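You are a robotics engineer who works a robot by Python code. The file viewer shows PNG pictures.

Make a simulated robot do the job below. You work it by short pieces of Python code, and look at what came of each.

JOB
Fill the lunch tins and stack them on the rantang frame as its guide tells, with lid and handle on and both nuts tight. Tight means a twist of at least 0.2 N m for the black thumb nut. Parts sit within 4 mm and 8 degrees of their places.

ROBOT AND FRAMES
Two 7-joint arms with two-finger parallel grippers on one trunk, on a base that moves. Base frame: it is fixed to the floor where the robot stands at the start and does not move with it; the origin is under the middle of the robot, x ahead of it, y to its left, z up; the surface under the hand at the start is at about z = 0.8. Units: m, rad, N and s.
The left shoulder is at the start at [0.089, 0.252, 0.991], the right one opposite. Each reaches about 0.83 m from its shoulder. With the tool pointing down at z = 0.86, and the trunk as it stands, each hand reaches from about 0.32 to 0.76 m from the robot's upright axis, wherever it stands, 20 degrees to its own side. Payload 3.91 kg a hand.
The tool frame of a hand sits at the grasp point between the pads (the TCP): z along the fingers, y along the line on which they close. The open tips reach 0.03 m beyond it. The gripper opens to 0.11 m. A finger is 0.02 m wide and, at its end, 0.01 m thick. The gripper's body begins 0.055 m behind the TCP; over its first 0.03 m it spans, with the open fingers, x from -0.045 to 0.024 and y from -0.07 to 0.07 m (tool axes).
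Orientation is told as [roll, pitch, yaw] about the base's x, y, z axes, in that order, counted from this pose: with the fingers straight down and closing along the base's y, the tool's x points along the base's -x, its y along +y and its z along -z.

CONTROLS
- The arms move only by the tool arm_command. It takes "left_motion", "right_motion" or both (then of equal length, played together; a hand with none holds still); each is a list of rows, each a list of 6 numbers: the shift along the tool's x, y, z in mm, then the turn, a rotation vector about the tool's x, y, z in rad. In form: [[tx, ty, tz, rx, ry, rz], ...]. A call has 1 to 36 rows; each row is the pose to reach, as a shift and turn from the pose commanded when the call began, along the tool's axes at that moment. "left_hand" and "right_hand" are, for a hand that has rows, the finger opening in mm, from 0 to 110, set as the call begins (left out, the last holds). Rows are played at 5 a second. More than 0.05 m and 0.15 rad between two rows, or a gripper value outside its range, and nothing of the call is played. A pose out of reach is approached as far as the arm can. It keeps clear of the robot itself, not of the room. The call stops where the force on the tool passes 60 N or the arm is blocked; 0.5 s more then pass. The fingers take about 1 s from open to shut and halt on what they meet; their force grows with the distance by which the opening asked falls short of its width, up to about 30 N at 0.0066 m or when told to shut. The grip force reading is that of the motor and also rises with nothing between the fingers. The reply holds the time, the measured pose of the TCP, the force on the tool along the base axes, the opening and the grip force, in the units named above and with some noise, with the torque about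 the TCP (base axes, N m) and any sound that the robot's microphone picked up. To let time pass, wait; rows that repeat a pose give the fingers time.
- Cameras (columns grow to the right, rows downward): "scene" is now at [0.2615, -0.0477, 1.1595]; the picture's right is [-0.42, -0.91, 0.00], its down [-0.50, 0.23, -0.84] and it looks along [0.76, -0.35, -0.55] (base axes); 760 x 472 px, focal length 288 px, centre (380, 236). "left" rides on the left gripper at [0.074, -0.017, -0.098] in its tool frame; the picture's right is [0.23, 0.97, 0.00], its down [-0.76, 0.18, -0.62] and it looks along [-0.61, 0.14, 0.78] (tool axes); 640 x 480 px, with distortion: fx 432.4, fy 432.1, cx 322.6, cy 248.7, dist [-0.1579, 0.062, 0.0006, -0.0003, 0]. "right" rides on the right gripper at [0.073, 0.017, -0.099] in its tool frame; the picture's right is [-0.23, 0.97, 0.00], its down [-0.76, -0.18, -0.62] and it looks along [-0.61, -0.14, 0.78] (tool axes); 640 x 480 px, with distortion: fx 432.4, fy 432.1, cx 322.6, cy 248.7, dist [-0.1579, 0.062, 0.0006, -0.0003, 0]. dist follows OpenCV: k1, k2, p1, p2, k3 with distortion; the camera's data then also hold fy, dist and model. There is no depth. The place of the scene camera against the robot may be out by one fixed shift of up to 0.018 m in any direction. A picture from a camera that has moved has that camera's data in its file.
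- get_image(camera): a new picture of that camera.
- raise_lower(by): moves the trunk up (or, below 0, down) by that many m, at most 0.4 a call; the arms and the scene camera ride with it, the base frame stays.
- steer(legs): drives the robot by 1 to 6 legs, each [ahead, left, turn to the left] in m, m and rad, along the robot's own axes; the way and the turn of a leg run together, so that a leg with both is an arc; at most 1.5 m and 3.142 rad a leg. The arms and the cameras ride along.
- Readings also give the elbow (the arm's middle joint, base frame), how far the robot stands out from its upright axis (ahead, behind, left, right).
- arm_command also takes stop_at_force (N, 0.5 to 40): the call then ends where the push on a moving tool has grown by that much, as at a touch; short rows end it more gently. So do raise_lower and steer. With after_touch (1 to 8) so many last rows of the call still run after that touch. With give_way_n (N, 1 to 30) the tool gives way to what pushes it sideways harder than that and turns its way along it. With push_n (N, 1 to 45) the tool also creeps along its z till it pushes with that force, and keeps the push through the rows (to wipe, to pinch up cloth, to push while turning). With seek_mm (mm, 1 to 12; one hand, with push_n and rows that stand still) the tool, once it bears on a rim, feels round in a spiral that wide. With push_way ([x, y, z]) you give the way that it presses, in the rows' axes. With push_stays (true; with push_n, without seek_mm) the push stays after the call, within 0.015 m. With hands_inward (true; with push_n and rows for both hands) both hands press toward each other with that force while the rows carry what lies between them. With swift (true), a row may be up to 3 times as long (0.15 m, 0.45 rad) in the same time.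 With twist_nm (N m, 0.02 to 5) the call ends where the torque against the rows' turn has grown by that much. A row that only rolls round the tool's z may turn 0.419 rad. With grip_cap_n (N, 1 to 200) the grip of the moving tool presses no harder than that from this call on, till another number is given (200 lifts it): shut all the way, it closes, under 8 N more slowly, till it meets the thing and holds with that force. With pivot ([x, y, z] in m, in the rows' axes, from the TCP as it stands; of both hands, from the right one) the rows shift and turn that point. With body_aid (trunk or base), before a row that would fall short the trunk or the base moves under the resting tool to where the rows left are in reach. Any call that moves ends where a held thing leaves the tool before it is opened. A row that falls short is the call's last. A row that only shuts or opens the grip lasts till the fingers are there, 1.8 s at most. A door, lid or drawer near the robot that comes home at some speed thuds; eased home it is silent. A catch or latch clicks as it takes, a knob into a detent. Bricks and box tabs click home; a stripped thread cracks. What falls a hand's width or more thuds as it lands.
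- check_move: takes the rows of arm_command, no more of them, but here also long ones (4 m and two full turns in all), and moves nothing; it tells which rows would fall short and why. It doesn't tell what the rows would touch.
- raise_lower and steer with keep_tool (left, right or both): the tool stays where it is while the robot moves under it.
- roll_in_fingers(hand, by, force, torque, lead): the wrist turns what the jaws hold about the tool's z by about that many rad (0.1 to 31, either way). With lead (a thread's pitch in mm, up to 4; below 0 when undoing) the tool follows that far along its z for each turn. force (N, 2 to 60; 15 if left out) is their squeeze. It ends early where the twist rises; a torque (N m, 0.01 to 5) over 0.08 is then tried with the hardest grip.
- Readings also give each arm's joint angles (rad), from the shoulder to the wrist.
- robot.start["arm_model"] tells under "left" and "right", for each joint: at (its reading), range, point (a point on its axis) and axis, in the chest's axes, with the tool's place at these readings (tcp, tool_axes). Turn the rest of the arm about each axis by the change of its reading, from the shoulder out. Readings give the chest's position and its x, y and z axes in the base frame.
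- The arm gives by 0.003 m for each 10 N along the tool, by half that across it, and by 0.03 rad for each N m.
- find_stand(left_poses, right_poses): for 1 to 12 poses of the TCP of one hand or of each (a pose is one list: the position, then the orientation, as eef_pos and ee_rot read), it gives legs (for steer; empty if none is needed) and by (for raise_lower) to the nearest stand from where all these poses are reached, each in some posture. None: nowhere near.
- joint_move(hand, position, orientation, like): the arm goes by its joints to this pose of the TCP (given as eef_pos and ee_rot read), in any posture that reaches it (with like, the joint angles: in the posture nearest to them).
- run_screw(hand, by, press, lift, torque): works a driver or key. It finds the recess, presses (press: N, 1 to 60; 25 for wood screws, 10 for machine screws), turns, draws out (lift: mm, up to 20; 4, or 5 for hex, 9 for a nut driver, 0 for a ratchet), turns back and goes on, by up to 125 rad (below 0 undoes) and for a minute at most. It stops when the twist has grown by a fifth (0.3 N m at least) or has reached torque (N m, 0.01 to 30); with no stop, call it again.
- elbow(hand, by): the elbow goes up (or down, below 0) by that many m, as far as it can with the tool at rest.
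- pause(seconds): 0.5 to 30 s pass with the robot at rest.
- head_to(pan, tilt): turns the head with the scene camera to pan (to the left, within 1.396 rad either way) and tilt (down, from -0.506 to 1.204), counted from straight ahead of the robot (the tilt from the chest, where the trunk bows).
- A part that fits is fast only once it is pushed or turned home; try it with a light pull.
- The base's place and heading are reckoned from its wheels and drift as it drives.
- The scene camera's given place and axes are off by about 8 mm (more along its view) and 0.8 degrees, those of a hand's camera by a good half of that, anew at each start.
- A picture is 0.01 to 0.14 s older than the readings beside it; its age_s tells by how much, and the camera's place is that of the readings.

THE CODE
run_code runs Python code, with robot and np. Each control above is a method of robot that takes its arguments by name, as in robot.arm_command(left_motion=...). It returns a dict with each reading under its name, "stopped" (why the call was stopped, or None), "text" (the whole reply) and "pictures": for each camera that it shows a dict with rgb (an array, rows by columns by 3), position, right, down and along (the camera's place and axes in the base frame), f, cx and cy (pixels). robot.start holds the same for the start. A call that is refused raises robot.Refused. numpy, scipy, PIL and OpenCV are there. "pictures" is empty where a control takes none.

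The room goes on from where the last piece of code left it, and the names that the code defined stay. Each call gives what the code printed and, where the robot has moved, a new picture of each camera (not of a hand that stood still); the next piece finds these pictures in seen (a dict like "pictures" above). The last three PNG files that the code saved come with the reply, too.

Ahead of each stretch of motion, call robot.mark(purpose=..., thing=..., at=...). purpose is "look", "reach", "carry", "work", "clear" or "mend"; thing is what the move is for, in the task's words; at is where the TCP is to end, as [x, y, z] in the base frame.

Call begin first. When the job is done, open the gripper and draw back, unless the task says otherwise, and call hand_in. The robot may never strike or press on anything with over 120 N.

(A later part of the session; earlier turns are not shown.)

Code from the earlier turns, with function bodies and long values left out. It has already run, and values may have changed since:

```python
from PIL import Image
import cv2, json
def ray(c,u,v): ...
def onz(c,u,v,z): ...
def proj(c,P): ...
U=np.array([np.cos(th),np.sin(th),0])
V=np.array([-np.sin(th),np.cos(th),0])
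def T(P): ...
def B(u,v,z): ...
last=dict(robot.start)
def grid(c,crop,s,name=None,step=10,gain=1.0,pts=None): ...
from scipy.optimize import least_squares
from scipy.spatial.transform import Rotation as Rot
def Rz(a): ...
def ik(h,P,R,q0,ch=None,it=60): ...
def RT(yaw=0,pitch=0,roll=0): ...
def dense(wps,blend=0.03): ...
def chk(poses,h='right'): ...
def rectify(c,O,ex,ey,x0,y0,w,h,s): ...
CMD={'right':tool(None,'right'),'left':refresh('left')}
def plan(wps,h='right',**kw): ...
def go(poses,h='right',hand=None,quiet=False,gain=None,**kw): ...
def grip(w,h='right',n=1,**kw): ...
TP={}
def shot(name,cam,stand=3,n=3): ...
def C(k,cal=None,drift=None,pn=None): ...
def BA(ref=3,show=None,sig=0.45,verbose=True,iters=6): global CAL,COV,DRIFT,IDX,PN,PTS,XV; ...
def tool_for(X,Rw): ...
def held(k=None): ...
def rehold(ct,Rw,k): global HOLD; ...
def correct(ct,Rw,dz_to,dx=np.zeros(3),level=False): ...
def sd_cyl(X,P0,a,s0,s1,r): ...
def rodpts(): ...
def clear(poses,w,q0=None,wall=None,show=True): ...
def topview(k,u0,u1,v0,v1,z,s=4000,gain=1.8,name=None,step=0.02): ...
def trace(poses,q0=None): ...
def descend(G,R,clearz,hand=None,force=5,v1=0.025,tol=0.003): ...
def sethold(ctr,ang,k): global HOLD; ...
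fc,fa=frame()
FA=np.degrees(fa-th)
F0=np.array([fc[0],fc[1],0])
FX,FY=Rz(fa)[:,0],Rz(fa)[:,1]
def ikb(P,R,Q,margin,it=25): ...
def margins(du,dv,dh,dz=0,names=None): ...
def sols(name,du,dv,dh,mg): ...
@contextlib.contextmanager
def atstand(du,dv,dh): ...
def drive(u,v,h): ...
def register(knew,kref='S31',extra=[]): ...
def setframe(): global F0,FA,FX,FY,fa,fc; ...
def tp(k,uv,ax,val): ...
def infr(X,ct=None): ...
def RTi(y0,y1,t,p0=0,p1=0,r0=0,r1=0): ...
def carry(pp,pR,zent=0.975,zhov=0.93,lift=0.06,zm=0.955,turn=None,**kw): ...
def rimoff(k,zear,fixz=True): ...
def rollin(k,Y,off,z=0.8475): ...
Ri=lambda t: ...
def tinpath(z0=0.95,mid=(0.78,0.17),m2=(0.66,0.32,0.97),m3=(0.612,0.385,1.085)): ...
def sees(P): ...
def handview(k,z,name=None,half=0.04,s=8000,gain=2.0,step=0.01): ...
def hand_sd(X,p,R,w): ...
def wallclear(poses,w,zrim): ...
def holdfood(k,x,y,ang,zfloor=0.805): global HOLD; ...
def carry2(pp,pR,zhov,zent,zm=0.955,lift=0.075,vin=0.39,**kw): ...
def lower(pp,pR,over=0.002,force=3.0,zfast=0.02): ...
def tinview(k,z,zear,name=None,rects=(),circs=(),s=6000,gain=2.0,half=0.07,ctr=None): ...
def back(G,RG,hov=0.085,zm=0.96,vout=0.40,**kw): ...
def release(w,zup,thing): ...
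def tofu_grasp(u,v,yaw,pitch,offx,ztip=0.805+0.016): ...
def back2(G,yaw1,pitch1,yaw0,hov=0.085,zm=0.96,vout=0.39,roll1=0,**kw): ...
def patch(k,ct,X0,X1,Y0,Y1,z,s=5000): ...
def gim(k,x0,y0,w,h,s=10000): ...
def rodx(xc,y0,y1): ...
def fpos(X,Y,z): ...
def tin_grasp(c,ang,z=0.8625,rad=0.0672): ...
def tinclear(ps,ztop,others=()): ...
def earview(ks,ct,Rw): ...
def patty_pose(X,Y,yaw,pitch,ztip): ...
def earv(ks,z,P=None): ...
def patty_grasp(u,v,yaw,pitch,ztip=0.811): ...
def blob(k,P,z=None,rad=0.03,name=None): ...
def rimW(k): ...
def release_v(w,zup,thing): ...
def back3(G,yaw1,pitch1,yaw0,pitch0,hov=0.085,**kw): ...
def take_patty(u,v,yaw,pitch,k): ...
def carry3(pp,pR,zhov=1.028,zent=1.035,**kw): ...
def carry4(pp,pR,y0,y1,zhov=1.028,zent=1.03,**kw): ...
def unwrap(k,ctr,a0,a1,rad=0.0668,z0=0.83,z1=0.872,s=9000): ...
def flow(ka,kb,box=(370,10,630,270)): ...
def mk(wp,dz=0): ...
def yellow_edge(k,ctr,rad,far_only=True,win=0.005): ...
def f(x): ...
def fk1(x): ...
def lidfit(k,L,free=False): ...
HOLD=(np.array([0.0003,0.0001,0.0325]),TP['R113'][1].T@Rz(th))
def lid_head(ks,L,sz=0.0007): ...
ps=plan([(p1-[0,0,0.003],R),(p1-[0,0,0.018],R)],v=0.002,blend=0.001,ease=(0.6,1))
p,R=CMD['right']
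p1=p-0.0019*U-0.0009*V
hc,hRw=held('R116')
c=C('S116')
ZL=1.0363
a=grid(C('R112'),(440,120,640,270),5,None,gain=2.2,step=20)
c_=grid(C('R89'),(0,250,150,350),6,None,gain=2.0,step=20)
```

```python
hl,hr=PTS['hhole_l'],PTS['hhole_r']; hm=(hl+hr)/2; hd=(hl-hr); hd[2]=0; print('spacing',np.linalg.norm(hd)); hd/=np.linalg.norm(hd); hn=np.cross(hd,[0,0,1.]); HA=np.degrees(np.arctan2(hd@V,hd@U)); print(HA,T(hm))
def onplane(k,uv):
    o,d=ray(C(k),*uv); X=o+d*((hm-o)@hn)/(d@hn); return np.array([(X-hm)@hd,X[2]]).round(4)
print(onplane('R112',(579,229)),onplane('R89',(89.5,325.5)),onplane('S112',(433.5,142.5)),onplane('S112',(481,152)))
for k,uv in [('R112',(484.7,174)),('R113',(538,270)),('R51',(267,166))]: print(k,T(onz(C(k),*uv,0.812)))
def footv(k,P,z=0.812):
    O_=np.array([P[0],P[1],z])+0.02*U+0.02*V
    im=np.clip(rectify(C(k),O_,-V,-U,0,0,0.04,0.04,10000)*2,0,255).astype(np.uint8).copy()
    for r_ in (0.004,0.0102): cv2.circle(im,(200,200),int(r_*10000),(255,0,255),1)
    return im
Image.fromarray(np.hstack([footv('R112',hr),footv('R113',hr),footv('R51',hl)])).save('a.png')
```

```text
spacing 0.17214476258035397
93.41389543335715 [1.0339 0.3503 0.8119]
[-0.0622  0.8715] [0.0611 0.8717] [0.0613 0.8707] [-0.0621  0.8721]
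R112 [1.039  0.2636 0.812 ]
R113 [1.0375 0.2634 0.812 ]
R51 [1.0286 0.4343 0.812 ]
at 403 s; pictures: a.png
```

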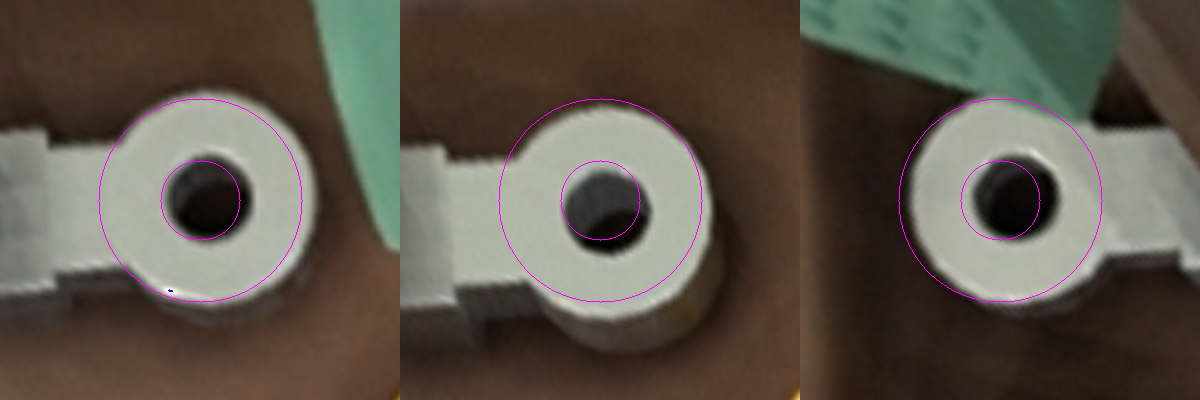

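```python
p,R=CMD['right']; up=np.array([p[0],p[1],1.10])
def handle_paths(roll,dz=0):
    RGh=RT(HA-180,0,roll); Gh=np.array([hm[0],hm[1],0.8715]); Hh=Gh-RGh[:,2]*0.085
    a=[(up,R),(B(0.64,0.41,1.10),RT(-5)),(B(0.82,0.37,1.02),RT(-50,0,roll/2)),(Hh+[0,0,0.01]-0.02*U,RGh),(Hh,RGh)]
    RF=RT(FA,0,roll); hov=F0+0.001*FX+[0,0,1.0573+0.0595+0.011+dz]
    b=[(Gh,RGh),(Gh+[0,0,0.06],RGh),(B(0.86,0.36,1.02+dz),RT(-50,0,roll)),(B(0.68,0.39,1.125+dz),RT(-8,0,roll)),(B(0.615,0.45,1.137+dz),RF),(hov,RF)]
    return a,b
for roll in (0,8):
    for dz in (0,0.02):
        a,b=handle_paths(roll,dz); ps=plan(a+b,v=0.06,w=0.2,blend=0.01,ease=(1,1)); print(roll,dz,len(ps),chk(ps)[:150])
    Q=trace(ps); print(Q.min(0).round(2),Q.max(0).round(2))
```

```text
0 0 22 every row is in reach
0 0.02 22 every row is in reach
[-0.82  1.57  1.11  0.92  1.55 -1.99  2.13] [-0.11  2.29  1.46  2.02  2.11 -1.46  2.54]
8 0 22 every row is in reach
8 0.02 22 every row is in reach
[-0.76  1.52  1.14  1.11  1.43 -1.95  2.22] [-0.36  2.19  1.5   2.03  1.97 -1.38  2.63]
at 403 s; pictures: scene
```

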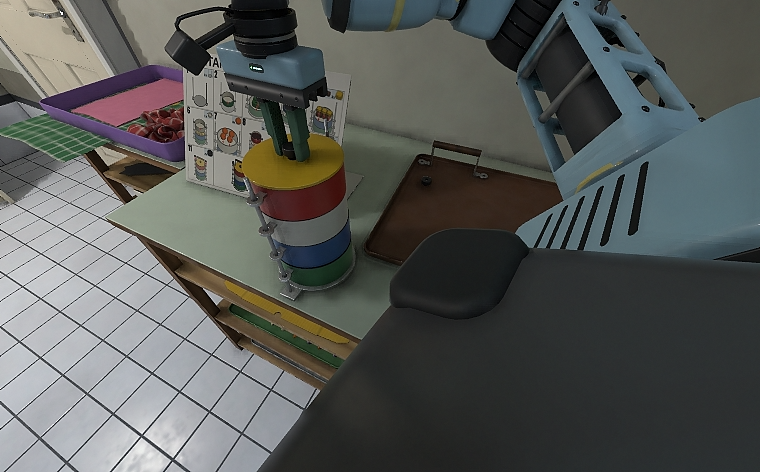

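```python
a,b=handle_paths(0); RGh=a[-1][1]; Gh=b[0][0]
ps=plan(a,blend=0.02); t=chk(ps); print(len(ps),t); clear(ps,0.04)
for a_,b_ in ps[:4]: print(T(a_))
if t.startswith('every'):
    robot.mark(purpose='clear',thing='lid',at=[float(x) for x in up])
    grip(40,quiet=True)
    robot.mark(purpose='reach',thing='handle',at=[float(x) for x in Gh])
    r=go(ps)
    shot('R117','right',4); shot('S117','scene',4,8); register('S117','S112'); L=lid_head('S117',np.array([fc[0],fc[1],ZL]))
    c=C('R117'); bar=[Gh+s*hd+t_*0.008*hn for s in np.linspace(-0.0617,0.0617,9) for t_ in (-1,1)]
    grid(c,(160,0,520,330),3,'a.png',gain=1.6,step=20,pts=list(proj(c,np.array(bar+[hl,hr]))))
```

```text
17 every row is in reach
{'body': 81.4, 'finger': 61.8, 'flange': 128.9, 'camera': 90.3, 'bracket': 108.1, 'stated': 75.6, 'wrist': 185.2, 'neck': 163.1, 'bulb': 146.2} q [-0.69  1.75  1.23  0.91  1.61 -1.62  2.41] elbow [0.82  0.129 1.129] joint margin 0.11 ik err 0.0
[0.6128 0.5057 1.0834]
[0.618  0.4874 1.1   ]
[0.6289 0.449  1.1   ]
[0.6439 0.4126 1.0978]
stopped: None | t 407.4 F [ 0.1  0.4 -0.1] M [-0.01 -0.   -0.02] w 0.0397 ff 0.1 | q [-0.59, 1.761, 1.091, 0.904, 1.651, -1.609, 2.403] elbow [0.82  0.129 1.133]
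  T [1.0356 0.3498 0.9567] err mm [ 1.7 -0.5  0.2] deg [0.03 0.02 0.12] rows 17 read-cam [ 0.3 -0.8 -0.2] chest z 1.1146
   ['stops so far: 1, the hardest at 64 N']
S117 registered on 18 pn [ 0.3 -0.1  0.3 -0.   1.5 -0.3] med px 0.05
lid [0.6129 0.5068 1.0362] 0.0708 58 vs rods [1.4 1.3]
at 407 s; pictures: scene, right, a.png
```

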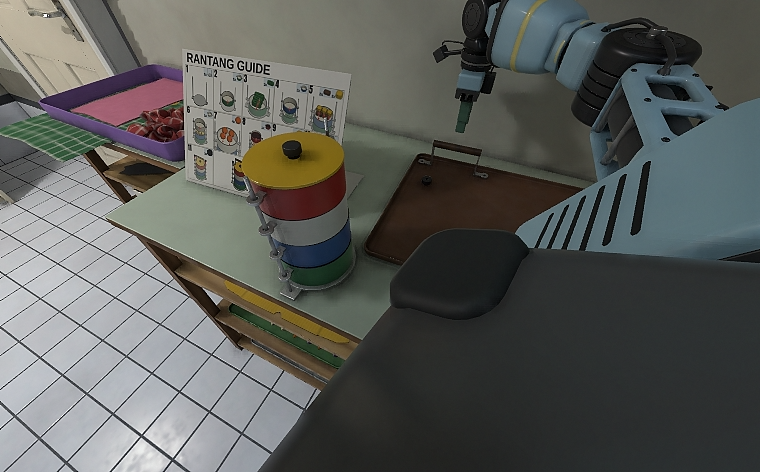

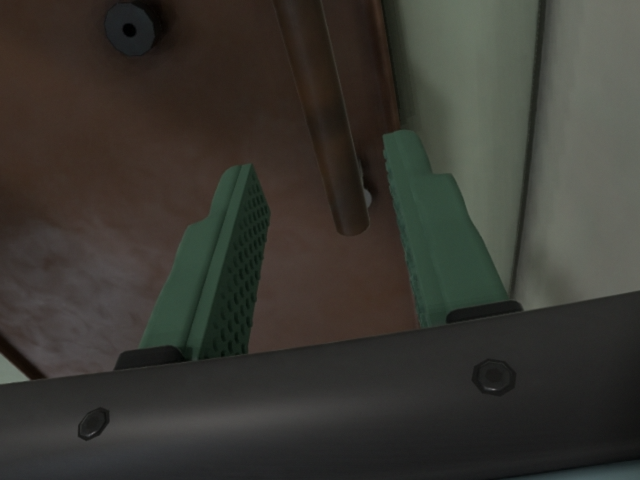

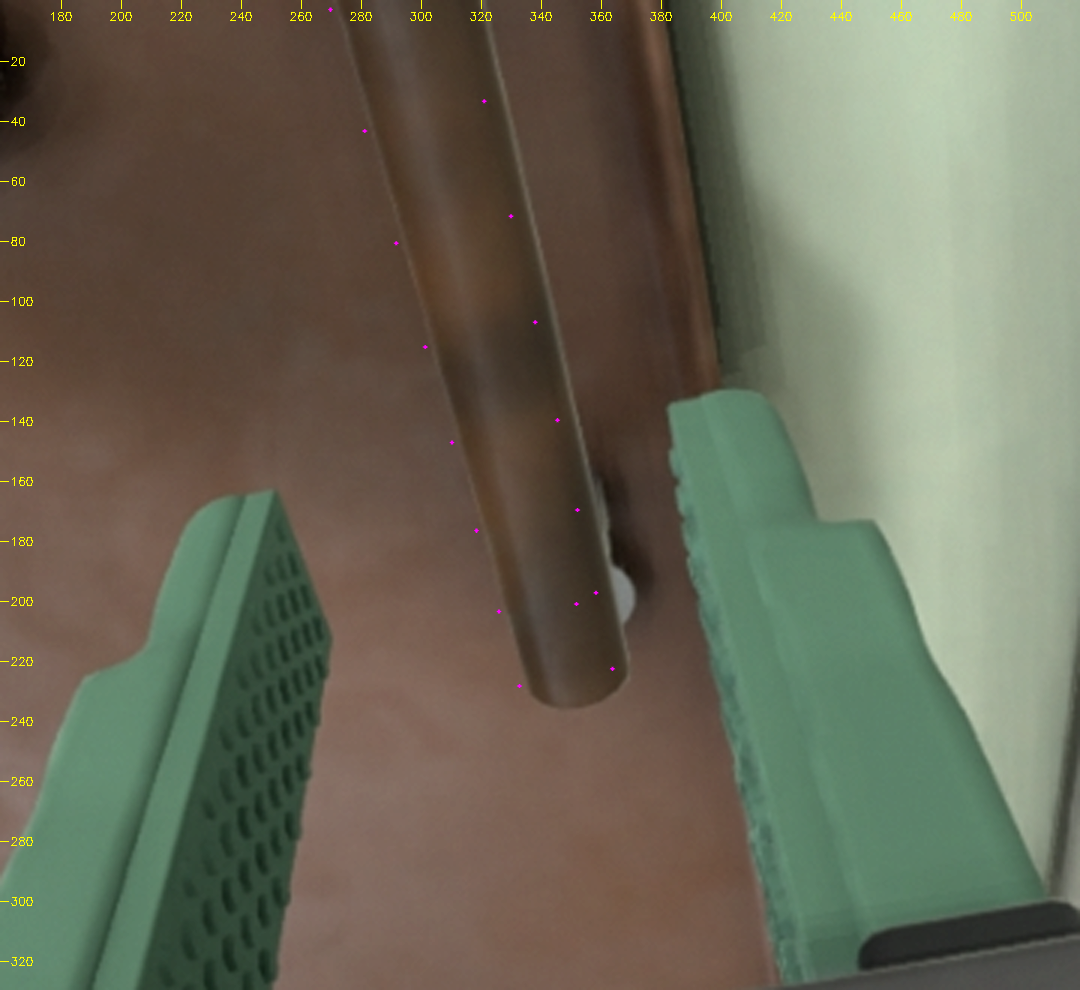

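```python
Gh2=Gh+0.0012*U
r=descend(Gh2,RGh,0.04,force=3)
shot('R118','right',4)
im=handview('R118',TP['R118'][0][2]-0.8715,None,half=0.03,s=12000,gain=2.2,step=0.005); Image.fromarray(im).save('a.png')
```

```text
stopped: None | t 410.8 F [ 0.4  0.4 -0.6] M [-0.01  0.   -0.02] w 0.0397 ff 0.0 | q [-0.777, 1.768, 1.0, 0.908, 1.798, -1.374, 2.395] elbow [0.82  0.135 1.116]
  T [1.0346 0.3509 0.8718] err mm [-0.5  0.6  0.3] deg [ 0.03 -0.04  0.13] rows 8 read-cam [-0.3 -0.3 -0.5] chest z 1.1146
   ['stops so far: 1, the hardest at 64 N']
at 411 s; pictures: scene, right, a.png
```

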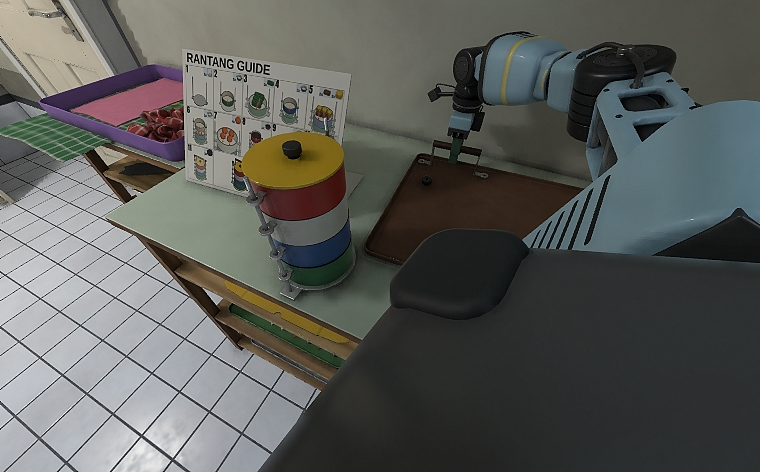

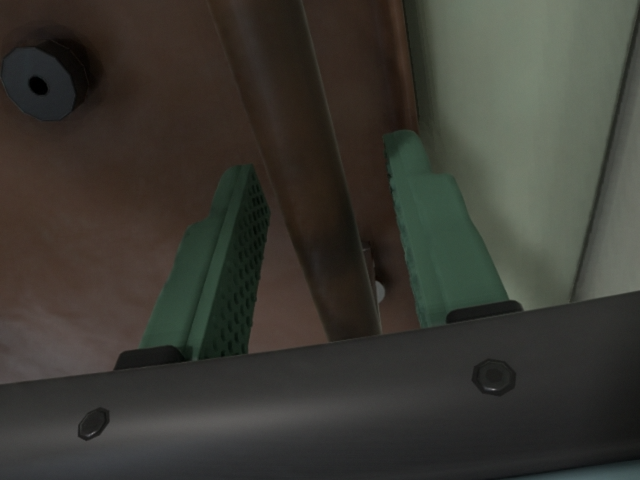

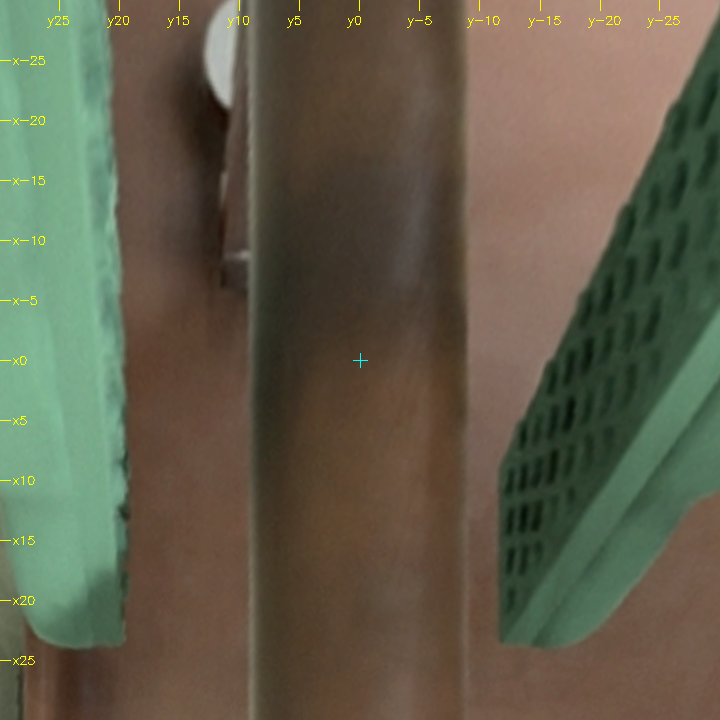

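```python
r=grip(0,grip_cap_n=200)
shot('R119','right',4); shot('S119','scene',4,6); register('S119','S112')
p_,R_=TP['R119']; hm2=hm+hn*((p_-hm)@hn)
sethold(hm2,HA-180,'R119')
ims=[grid(C(k),(410,130,500,190),7,None,gain=2.0,pts=list(proj(C(k),np.array([hl,hr])))) for k in ['S117','S119']]
Image.fromarray(np.hstack(ims)).save('a.png')
hp,hR=tool_for(F0+0.001*FX+[0,0,1.0573+0.011],Rz(fa)); print(T(hp))
p,R=CMD['right']
wps=[(p+[0,0,0.055],R),(B(0.86,0.355,1.02),RT(-50)),(B(0.68,0.385,1.128),RT(-8)),(B(0.615,0.45,1.138),hR),(hp+[0,0,0.004],hR),(hp,hR)]
ps=plan(wps,blend=0.02,v=0.035); print(len(ps),chk(ps))
Pd,Rd=dense([CMD['right']]+ps,0); mn=9
Hp=np.array([[x,0,z] for x in np.linspace(-0.086,0.086,19) for z in ([-0.002] if abs(x)>0.055 else [0.05])])
for p_,R_ in zip(Pd[::3],Rd.as_matrix()[::3]):
    X=p_+R_@HOLD[0]+Hp@(R_@HOLD[1]).T
    d=min(sd_cyl(X,F0,np.array([0,0,1.]),0.8,1.037,0.072).min(),sd_cyl(X,F0,np.array([0,0,1.]),0.8,1.054,0.013).min(),np.linalg.norm(X[:,None]-rodpts()[None],axis=2).min()); mn=min(mn,d)
print(mn)
```

```text
stopped: None | t 411.3 F [-1.2  0.1 -0.3] M [ 0.06  0.02 -0.03] w 0.017 ff 29.7 | q [-0.777, 1.768, 1.0, 0.908, 1.798, -1.374, 2.395] elbow [0.82  0.137 1.112]
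  T [1.0346 0.3509 0.8718] err mm [-0.4  0.4  0.2] deg [ 0.02 -0.02  0.09] rows 1 read-cam [-0.3 -0.4 -0.6] chest z 1.1146
   ['stops so far: 1, the hardest at 64 N']
S119 registered on 18 pn [ 0.6 -0.1  0.2  0.   1.5 -0.1] med px 0.04
in hand [-0.6 -0.  59.9]
[0.612  0.5055 1.1282]
20 every row is in reach
0.00890235194379152
at 411 s; pictures: scene, right, a.png
```

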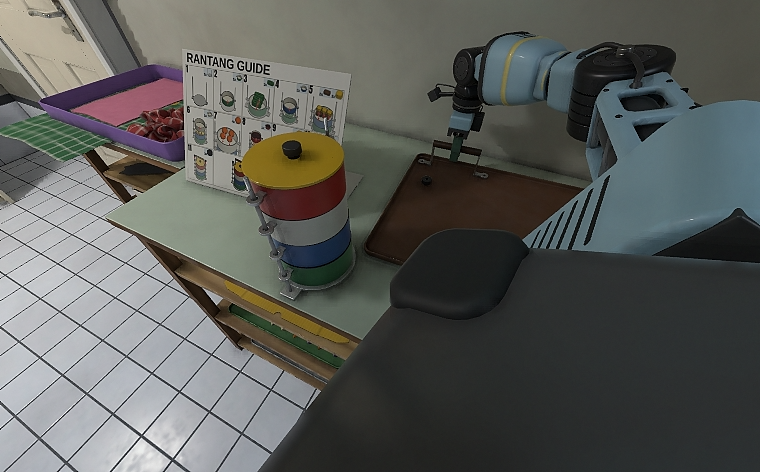

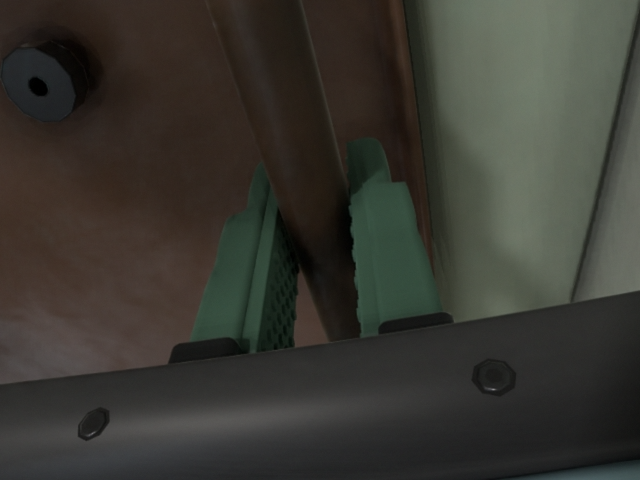

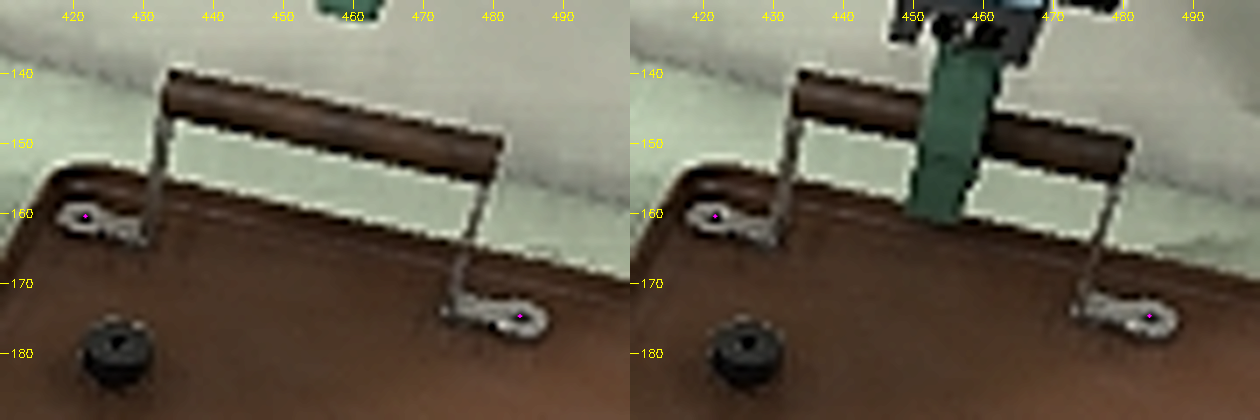

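```python
robot.mark(purpose='carry',thing='handle',at=[float(x) for x in hp-[0,0,0.028]])
r=go(ps)
shot('R120','right',4); shot('S120','scene',4,10); register('S120','S112'); c=C('S120')
hc,hRw=held('R120'); ef=hc-0.086*hRw[:,0]; eb=hc+0.086*hRw[:,0]; print(T(ef),T(eb),proj(c,ef),proj(c,eb))
def zoom(c,P,pts,half=16,s=20,gain=1.4):
    e=proj(c,P)[0]; x0,y0=int(e[0])-half,int(e[1])-half+3
    return grid(c,(x0,y0,x0+2*half,y0+2*half),s,None,gain=gain,step=2,pts=pts)
Image.fromarray(np.hstack([zoom(c,ef,list(proj(c,np.array([ef,PTS['Rf_top']])))),zoom(c,eb,list(proj(c,np.array([eb,PTS['Rb_top']]))))])).save('a.png')
```

```text
stopped: None | t 415.7 F [ 0.  -0.1 -1.2] M [ 0.01 -0.   -0.01] w 0.017 ff 29.6 | q [-0.391, 2.26, 1.281, 1.674, 2.014, -1.77, 2.168] elbow [0.754 0.242 1.247]
  T [0.6119 0.5075 1.1277] err mm [-0.1  1.9 -0.5] deg [-0.33  0.06 -0.29] rows 20 read-cam [ 0.5 -0.5 -0.3] chest z 1.1181
   ['stops so far: 1, the hardest at 64 N']
S120 registered on 16 pn [ 0.7  0.1 -0.  -0.1  1.6 -0. ] med px 0.08
[0.5264 0.5076 1.0679] [0.6984 0.5066 1.0677] [[241.3766 169.1361]] [[323.4931 111.6868]]
at 416 s; pictures: scene, right, a.png
```

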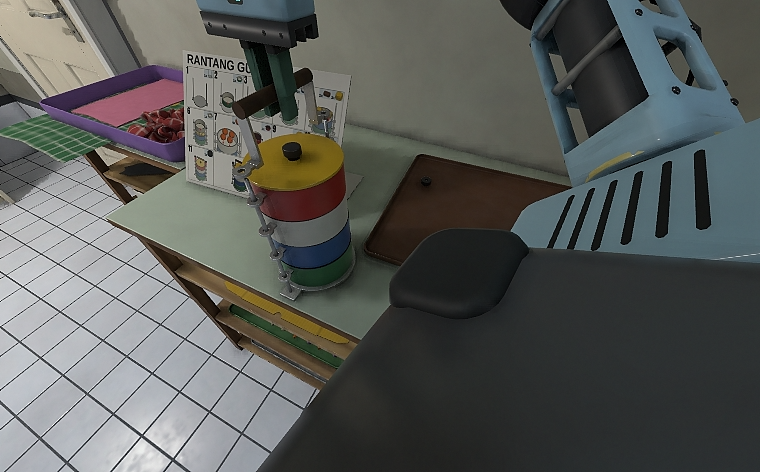

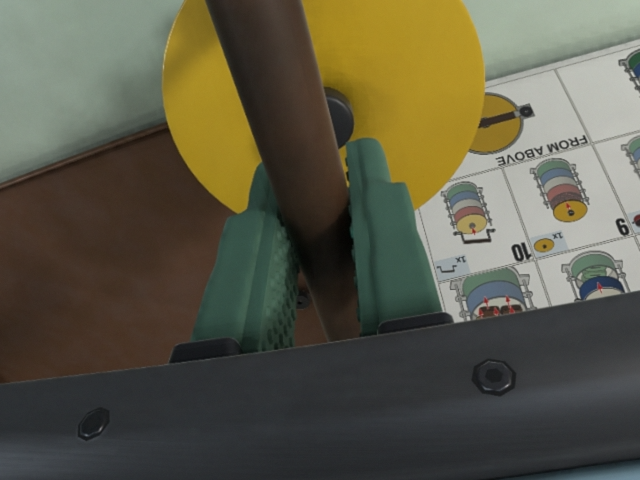

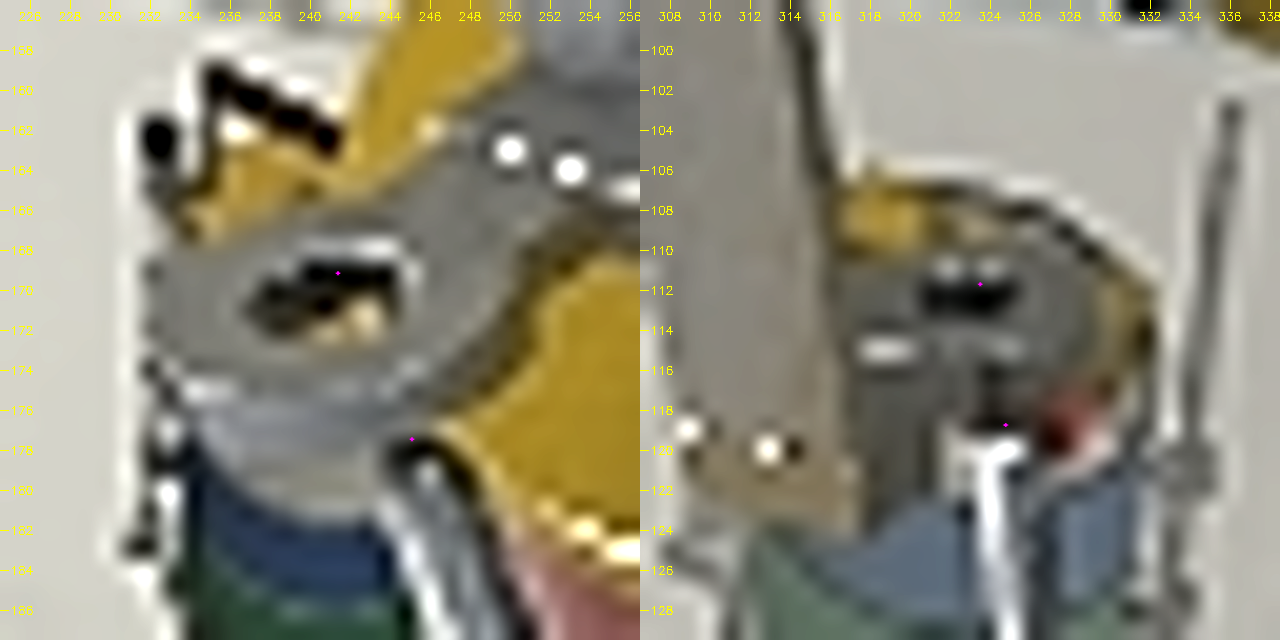

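```python
def fit_handle(ks,kr,pf,pb,sz=0.0007):
    c=C(ks); hc,hRw=held(kr)
    def un(x): return hc+x[0]*U+x[1]*V+[0,0,x[2]],Rot.from_rotvec(x[4]*V+[0,0,x[3]]).as_matrix()@hRw
    def f(x):
        ct,Rw=un(x); return np.concatenate([(proj(c,np.array([ct-0.086*Rw[:,0],ct+0.086*Rw[:,0]]))-[pf,pb]).ravel()/0.25,x/np.array([0.0015,0.002,sz,0.005,0.005])])
    s=least_squares(f,np.zeros(5),x_scale=0.001); ct,Rw=un(s.x)
    print('shift',(1000*s.x[:3]).round(1),np.degrees(s.x[3:]).round(2),'res',(s.fun[:4]*0.25).round(2),'front',(1000*T(ct-0.086*Rw[:,0]-PTS['Rf_top'])).round(1),'back',(1000*T(ct+0.086*Rw[:,0]-PTS['Rb_top'])).round(1)); return ct,Rw
ct,Rw=fit_handle('S120','R120',(241.1,170.3),(323.0,112.2))
L=lidfit('R120',np.array([fc[0]+0.001,fc[1],ZL]),True); print(infr(L))
pc,Rc=correct(ct,Rw,0.0065,level=True); print(T(pc-CMD['right'][0])*1000,T(pc),T(CMD['right'][0]),np.degrees(T(Rot.from_matrix(Rc@CMD['right'][1].T).as_rotvec())))
```

```text
shift [-1.2 -0.2 -0.5] [ 0.14 -0.11] res [-0.04 -0.07  0.07 -0.01] front [-0.3  1.6  9.8] back [-0.6  1.2 10.2]
R120 lid [0.6133 0.5062 1.0359] 39 0.096
[   1.7    0.7 1035.9]
[ 0.4761 -1.7372 -3.525 ] [0.6124 0.5045 1.1245] [0.612  0.5062 1.128 ] [0.3274 0.0572 0.1517]
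at 416 s; pictures: none, as the robot has not moved
```

```python
rehold(ct,Rw,'R120')
pc2=pc+0.0005*V
go(plan([(pc2,Rc)],v=0.004),gain=0)
shot('R121','right',4); shot('S121','scene',4,10); register('S121','S112'); c=C('S121')
hc,hRw=held('R121'); ef=hc-0.086*hRw[:,0]; eb=hc+0.086*hRw[:,0]; print((1000*T(ef-PTS['Rf_top'])).round(1),(1000*T(eb-PTS['Rb_top'])).round(1),proj(c,ef),proj(c,eb))
Image.fromarray(np.hstack([zoom(c,ef,list(proj(c,np.array([ef,PTS['Rf_top']])))),zoom(c,eb,list(proj(c,np.array([eb,PTS['Rb_top']]))))])).save('a.png')
```

```text
stopped: None | t 416.6 F [-0.   0.5 -1.4] M [-0.01 -0.    0.  ] w 0.017 ff 30.2 | q [-0.393, 2.246, 1.279, 1.691, 2.007, -1.756, 2.161] elbow [0.762 0.242 1.245]
  T [0.6125 0.506  1.1247] err mm [0.1 1.1 0.2] deg [-0.05  0.15  0.13] rows 3 read-cam [-0.7 -0.2 -0.8] chest z 1.1181
   ['stops so far: 1, the hardest at 64 N']
S121 registered on 16 pn [ 1.   0.2 -0.  -0.   1.4  0.1] med px 0.09
[ 0.2 -0.   7. ] [-0.1  1.   6.9] [[243.0811 172.3727]] [[323.5178 114.197 ]]
at 417 s; pictures: scene, right, a.png
```

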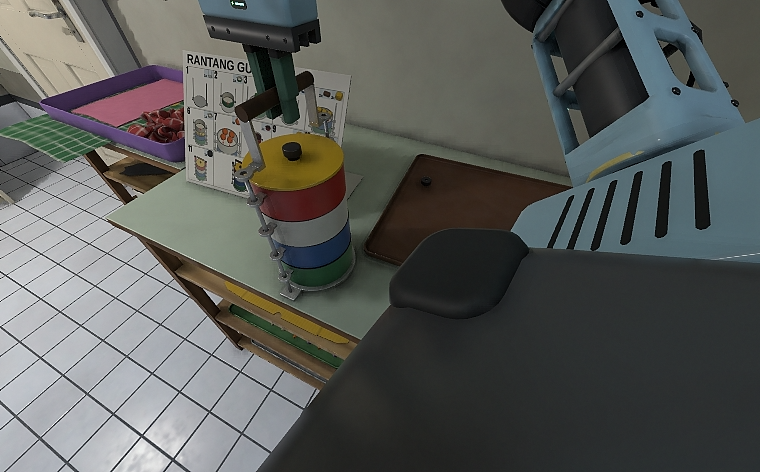

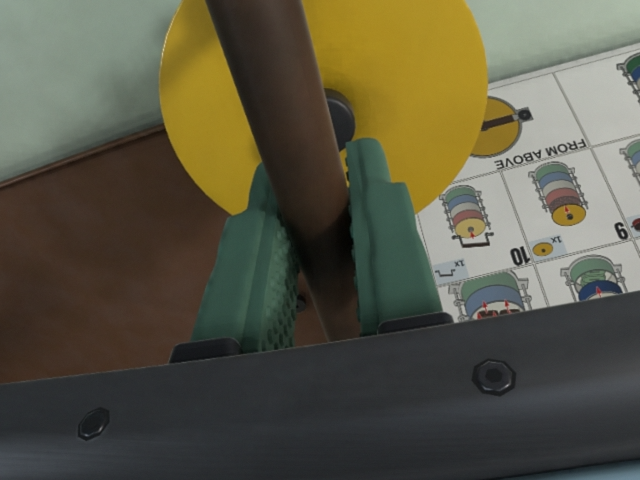

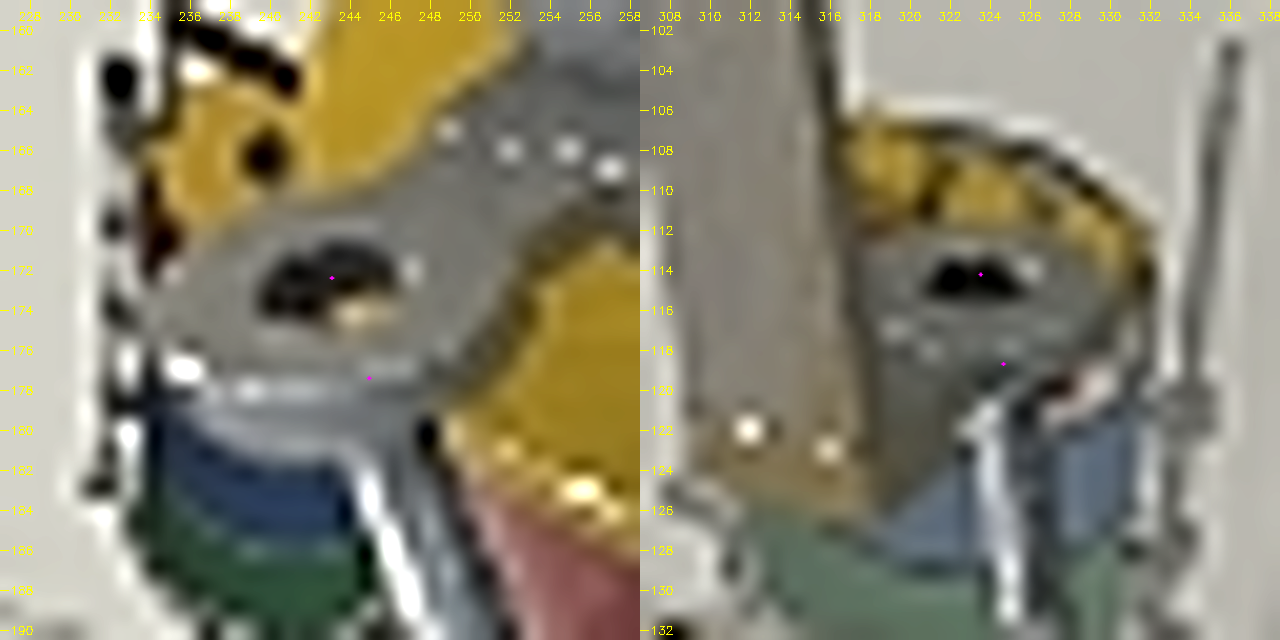

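```python
p,R=CMD['right']; p1=p-0.0003*V
ps=plan([(p1-[0,0,0.002],R),(p1-[0,0,0.029],R)],v=0.0025,blend=0.001,ease=(0.5,1))
r=go(ps,stop_at_force=4.5,gain=0)
shot('R122','right',4); shot('S122','scene',4,8); register('S122','S112'); c=C('S122')
hc,hRw=held('R122'); print(T(hc))
grid(c,(220,70,360,215),7,'a.png',gain=1.6);
```

```text
stopped: stopped in row 12 (right hand): the force on the tool changed by as much as was asked; the commanded pose now lies on the row's line, as far along as the tool got | t 419.5 F [0.4 0.4 0.7] M [-0.02  0.01 -0.02] w 0.017 ff 29.8 | q [-0.41, 2.229, 1.253, 1.737, 1.984, -1.709, 2.176] elbow [0.762 0.242 1.239]
  T [0.6121 0.5049 1.1036] err mm [-0.4  0.3  8.1] deg [ 0.08 -0.05  0.07] rows 13 read-cam [-0.2 -1.2 -0.2] chest z 1.1181
   ['stops so far: 1, the hardest at 64 N']
S122 registered on 17 pn [ 0.8  0.5  0.   0.3  1.5 -0.2] med px 0.11
[0.6114 0.505  1.0432]
at 419 s; pictures: scene, right, a.png
```

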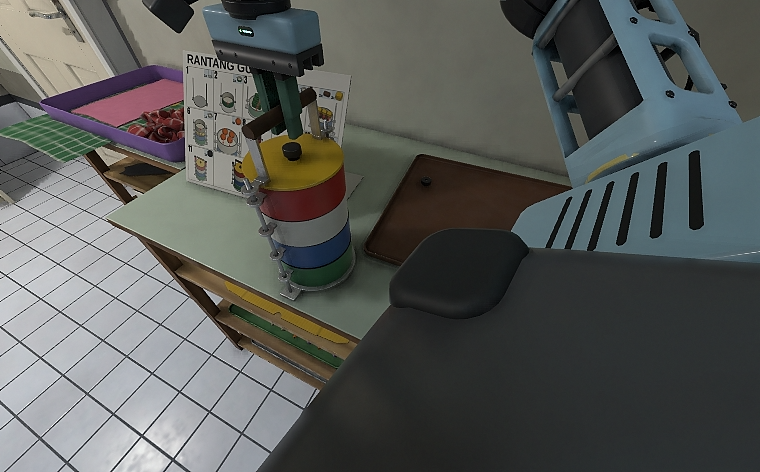

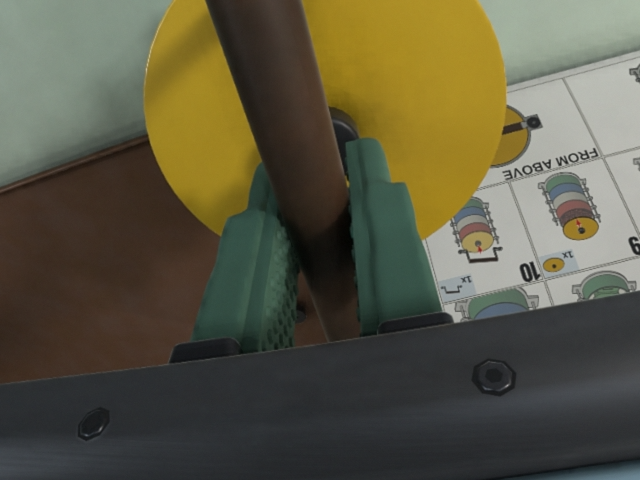

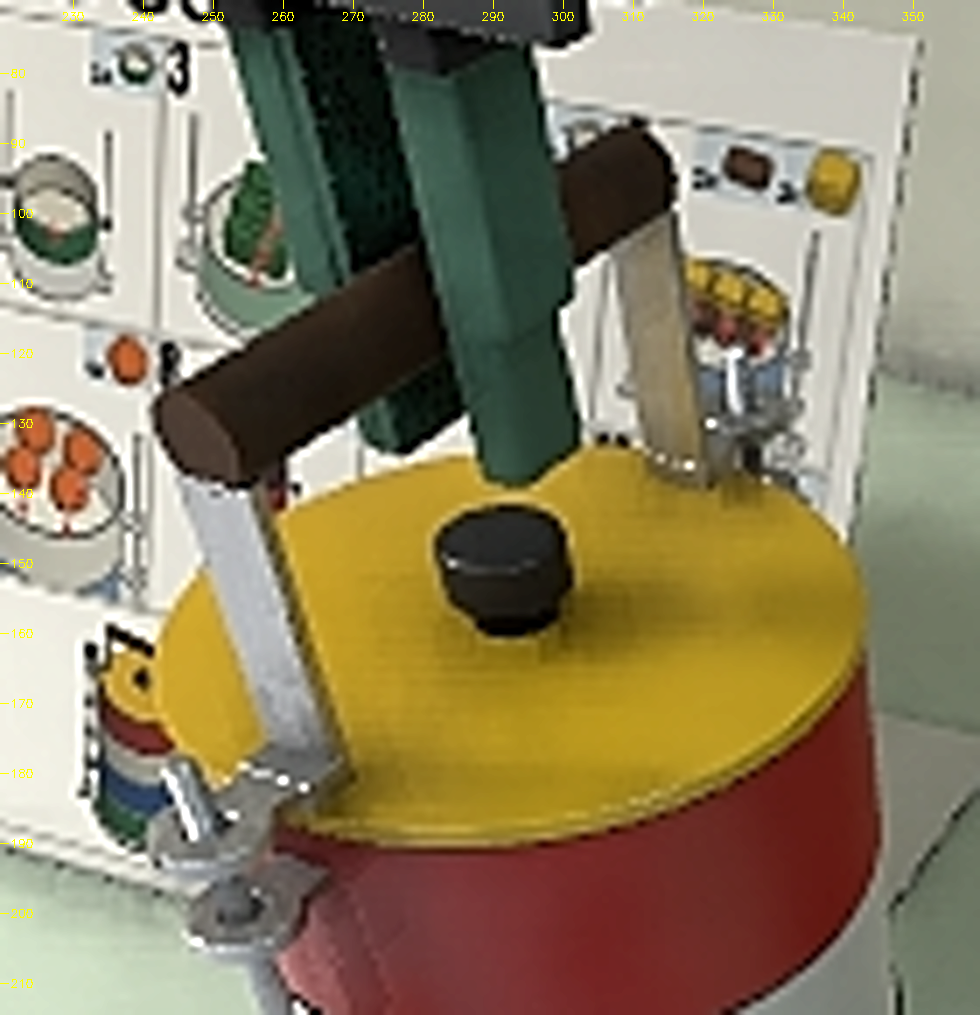

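```python
print({k:T(v).round(4).tolist() for k,v in PTS.items() if 'nut' in k})
ims=[topview(k,0.915,0.965,0.368,0.418,0.8215,s=9000,gain=2.5,step=0.01) for k in ['R118','R52','R107']]
Image.fromarray(np.hstack(ims)).save('a.png')
ims=[topview(k,1.045,1.095,-0.09,-0.04,0.8215,s=9000,gain=2.5,step=0.01) for k in ['R63','R71','R97']]
Image.fromarray(np.hstack(ims)).save('b.png')
def rodv(k,P,s=25000):
    c=C(k); d=P-c['position']; e=np.cross(d,[0,0,1.]); e/=np.linalg.norm(e)
    im=np.clip(rectify(c,P-0.006*e+[0,0,0.004],e,np.array([0,0,-1.]),0,0,0.012,0.032,s)*1.3,0,255).astype(np.uint8).copy()
    for i in range(0,28,2): y=int((0.004+i/1000)*s); cv2.line(im,(0,y),(10,y),(255,0,0),1); cv2.putText(im,str(i),(12,y+4),0,0.4,(255,0,0),1)
    return im
Image.fromarray(np.hstack([rodv('R104',PTS['Rf_top']),rodv('R101',PTS['Rb_top']),rodv('R65',PTS['Rf_top'])])).save('c.png')
```

```text
{'nut1': [0.9412, 0.3927, 0.8213], 'nut2': [1.0713, -0.0648, 0.8211]}
at 419 s; pictures: a.png, b.png, c.png
```

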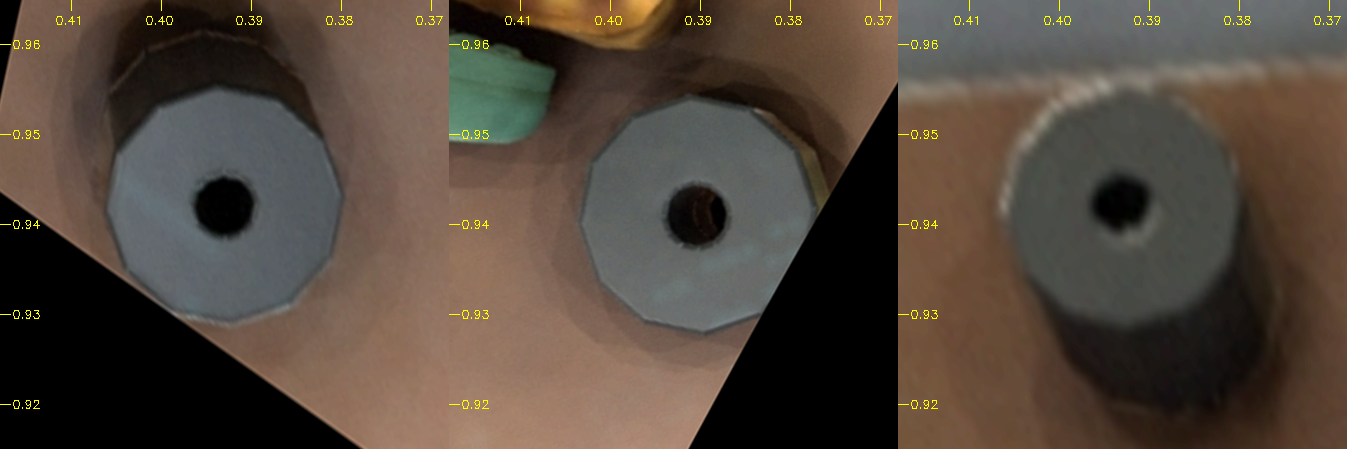

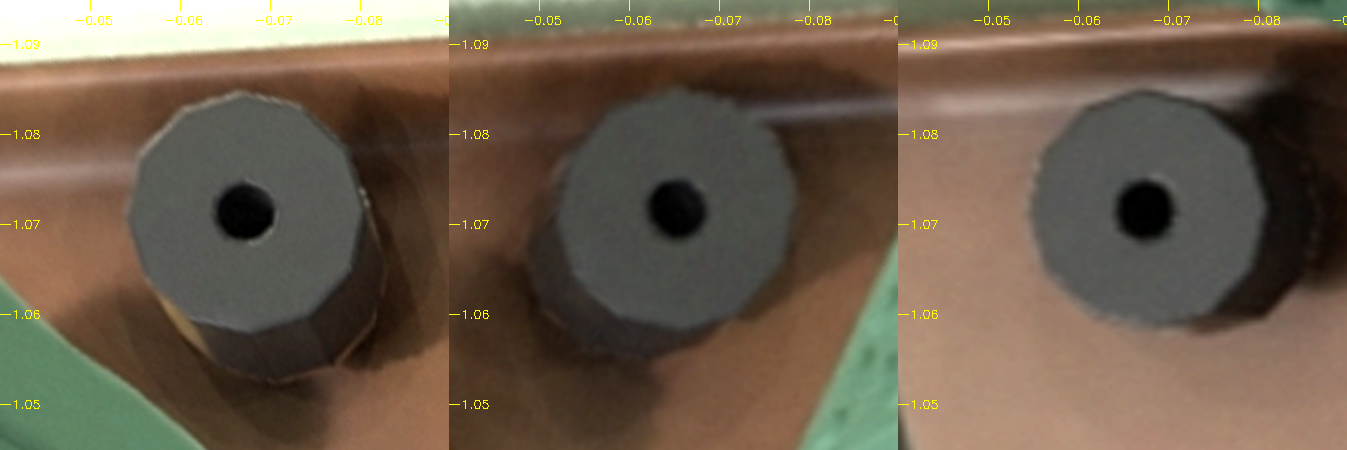

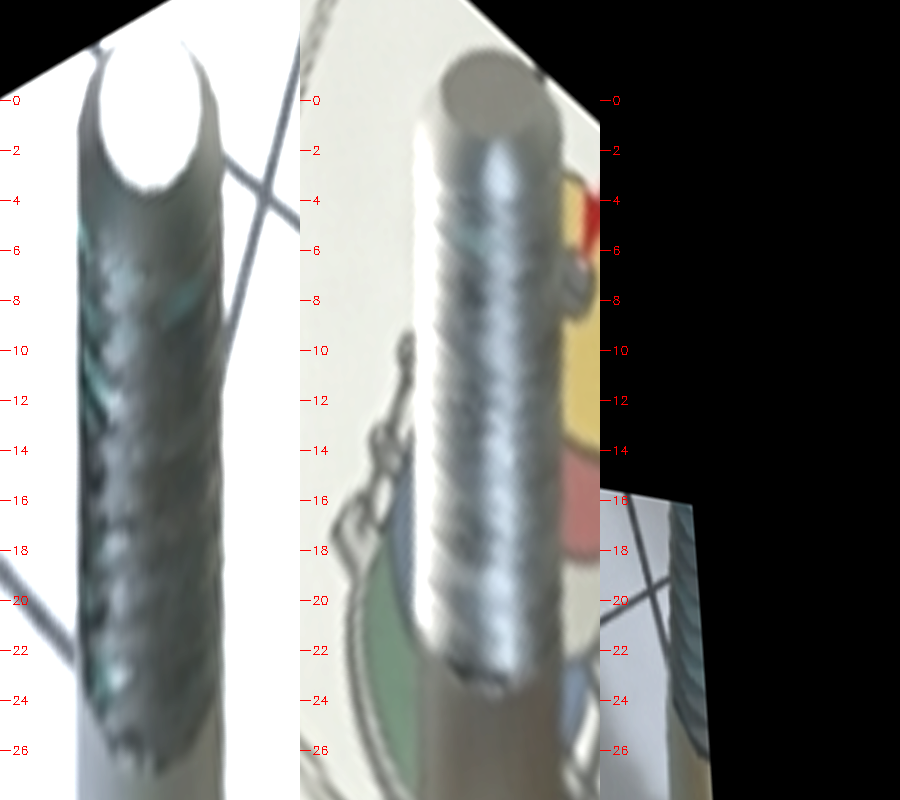

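```python
p,R=CMD['right']; up=np.array([p[0],p[1],1.15])
N1=PTS['nut1']; G=np.array([N1[0],N1[1],0.839]); RG=RT(18.5); H=G+[0,0,0.07]
ps=plan([(up,R),(B(0.625,0.455,1.15),R),(B(0.70,0.40,1.10),RT(4)),(B(0.86,0.385,0.99),RT(15)),(H+[0,0,0.012]-0.008*U,RG),(H,RG)],blend=0.015)
t=chk(ps+plan([(G,RG)],start=ps[-1])); print(len(ps),t)
def handle_pts():
    P=[]
    for s in (-1,1):
        for x in (0.058,0.0617):
            for y in (-0.007,0.007): P+=[(s*x,y,z) for z in np.arange(1.04,1.098,0.003)]
    for x in np.arange(-0.0617,0.062,0.00617): P+=[(x,0.009*np.cos(a),1.1027+0.009*np.sin(a)) for a in np.arange(0,6.28,0.3)]
    P=np.array(P); return F0+P[:,:1]*FX+P[:,1:2]*FY+P[:,2:]*np.array([0,0,1.])
HP=handle_pts()
def hclear(ps,w): 
    out={}
    for p_,R_ in ps:
        for k,d in hand_sd(HP,p_,R_,w).items(): out[k]=min(out.get(k,9),d.min())
    return {k:round(1000*float(v),1) for k,v in out.items()}
Pd,Rd=dense([CMD['right']]+ps,0); print(hclear(list(zip(Pd[::2],Rd.as_matrix()[::2])),0.038)); clear(ps,0.038)
for a_,b_ in ps[:5]: print(T(a_))
for nm,Pn,yaws in [('front',PTS['Rf_top'],(40,0,-38)),('back',PTS['Rb_top'],(40,0,-38,140,180,220))]:
    for yw in yaws:
        q,e=ik('right',np.array([Pn[0],Pn[1],1.085]),RT(yw),np.array(last['right_joint angles'])-[0,0,0,0,0,0,np.radians(yw)])
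        print(nm,yw,q.round(2),round(e,4),hclear([(np.array([Pn[0],Pn[1],1.078]),RT(yw))],0.034)['finger'])
```

```text
16 every row is in reach
{'body': 46.9, 'finger': 4.5, 'flange': 91.9, 'camera': 88.1, 'bracket': 99.3, 'stated': 46.9}
{'body': 83.9, 'finger': 63.4, 'flange': 132.7, 'camera': 113.3, 'bracket': 131.0, 'stated': 75.4, 'wrist': 177.3, 'neck': 187.4, 'bulb': 181.4} q [-0.59  1.7   1.    1.34  1.65 -1.48  0.94] elbow [0.821 0.11  1.124] joint margin 0.12 ik err 0.0
[0.6124 0.5047 1.1167]
[0.6128 0.5032 1.1426]
[0.6212 0.4699 1.15  ]
[0.6418 0.4427 1.1388]
[0.6682 0.4233 1.1212]
front 40 [-0.44  2.38  1.27  1.83  2.03 -1.6   1.7 ] 0.0001 2.5
front 0 [-0.44  2.38  1.27  1.83  2.03 -1.6   2.4 ] 0.0001 16.1
front -38 [-0.25  2.44  1.02  1.83  2.15 -1.46  2.98] 0.0001 3.2
back 40 [-0.44  2.11  1.21  1.63  1.89 -1.74  1.26] 0.0001 2.4
back 0 [-0.44  2.11  1.21  1.63  1.89 -1.74  1.95] 0.0001 16.1
back -38 [-0.44  2.11  1.21  1.63  1.89 -1.74  2.62] 0.0001 3.3
back 140 [-0.44  2.11  1.21  1.63  1.89 -1.74 -0.49] 0.0001 2.5
back 180 [-0.44  2.11  1.21  1.63  1.89 -1.74 -1.19] 0.0001 16.1
back 220 [-0.44  2.11  1.21  1.63  1.89 -1.74 -1.89] 0.0001 2.4
at 419 s; pictures: scene
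```

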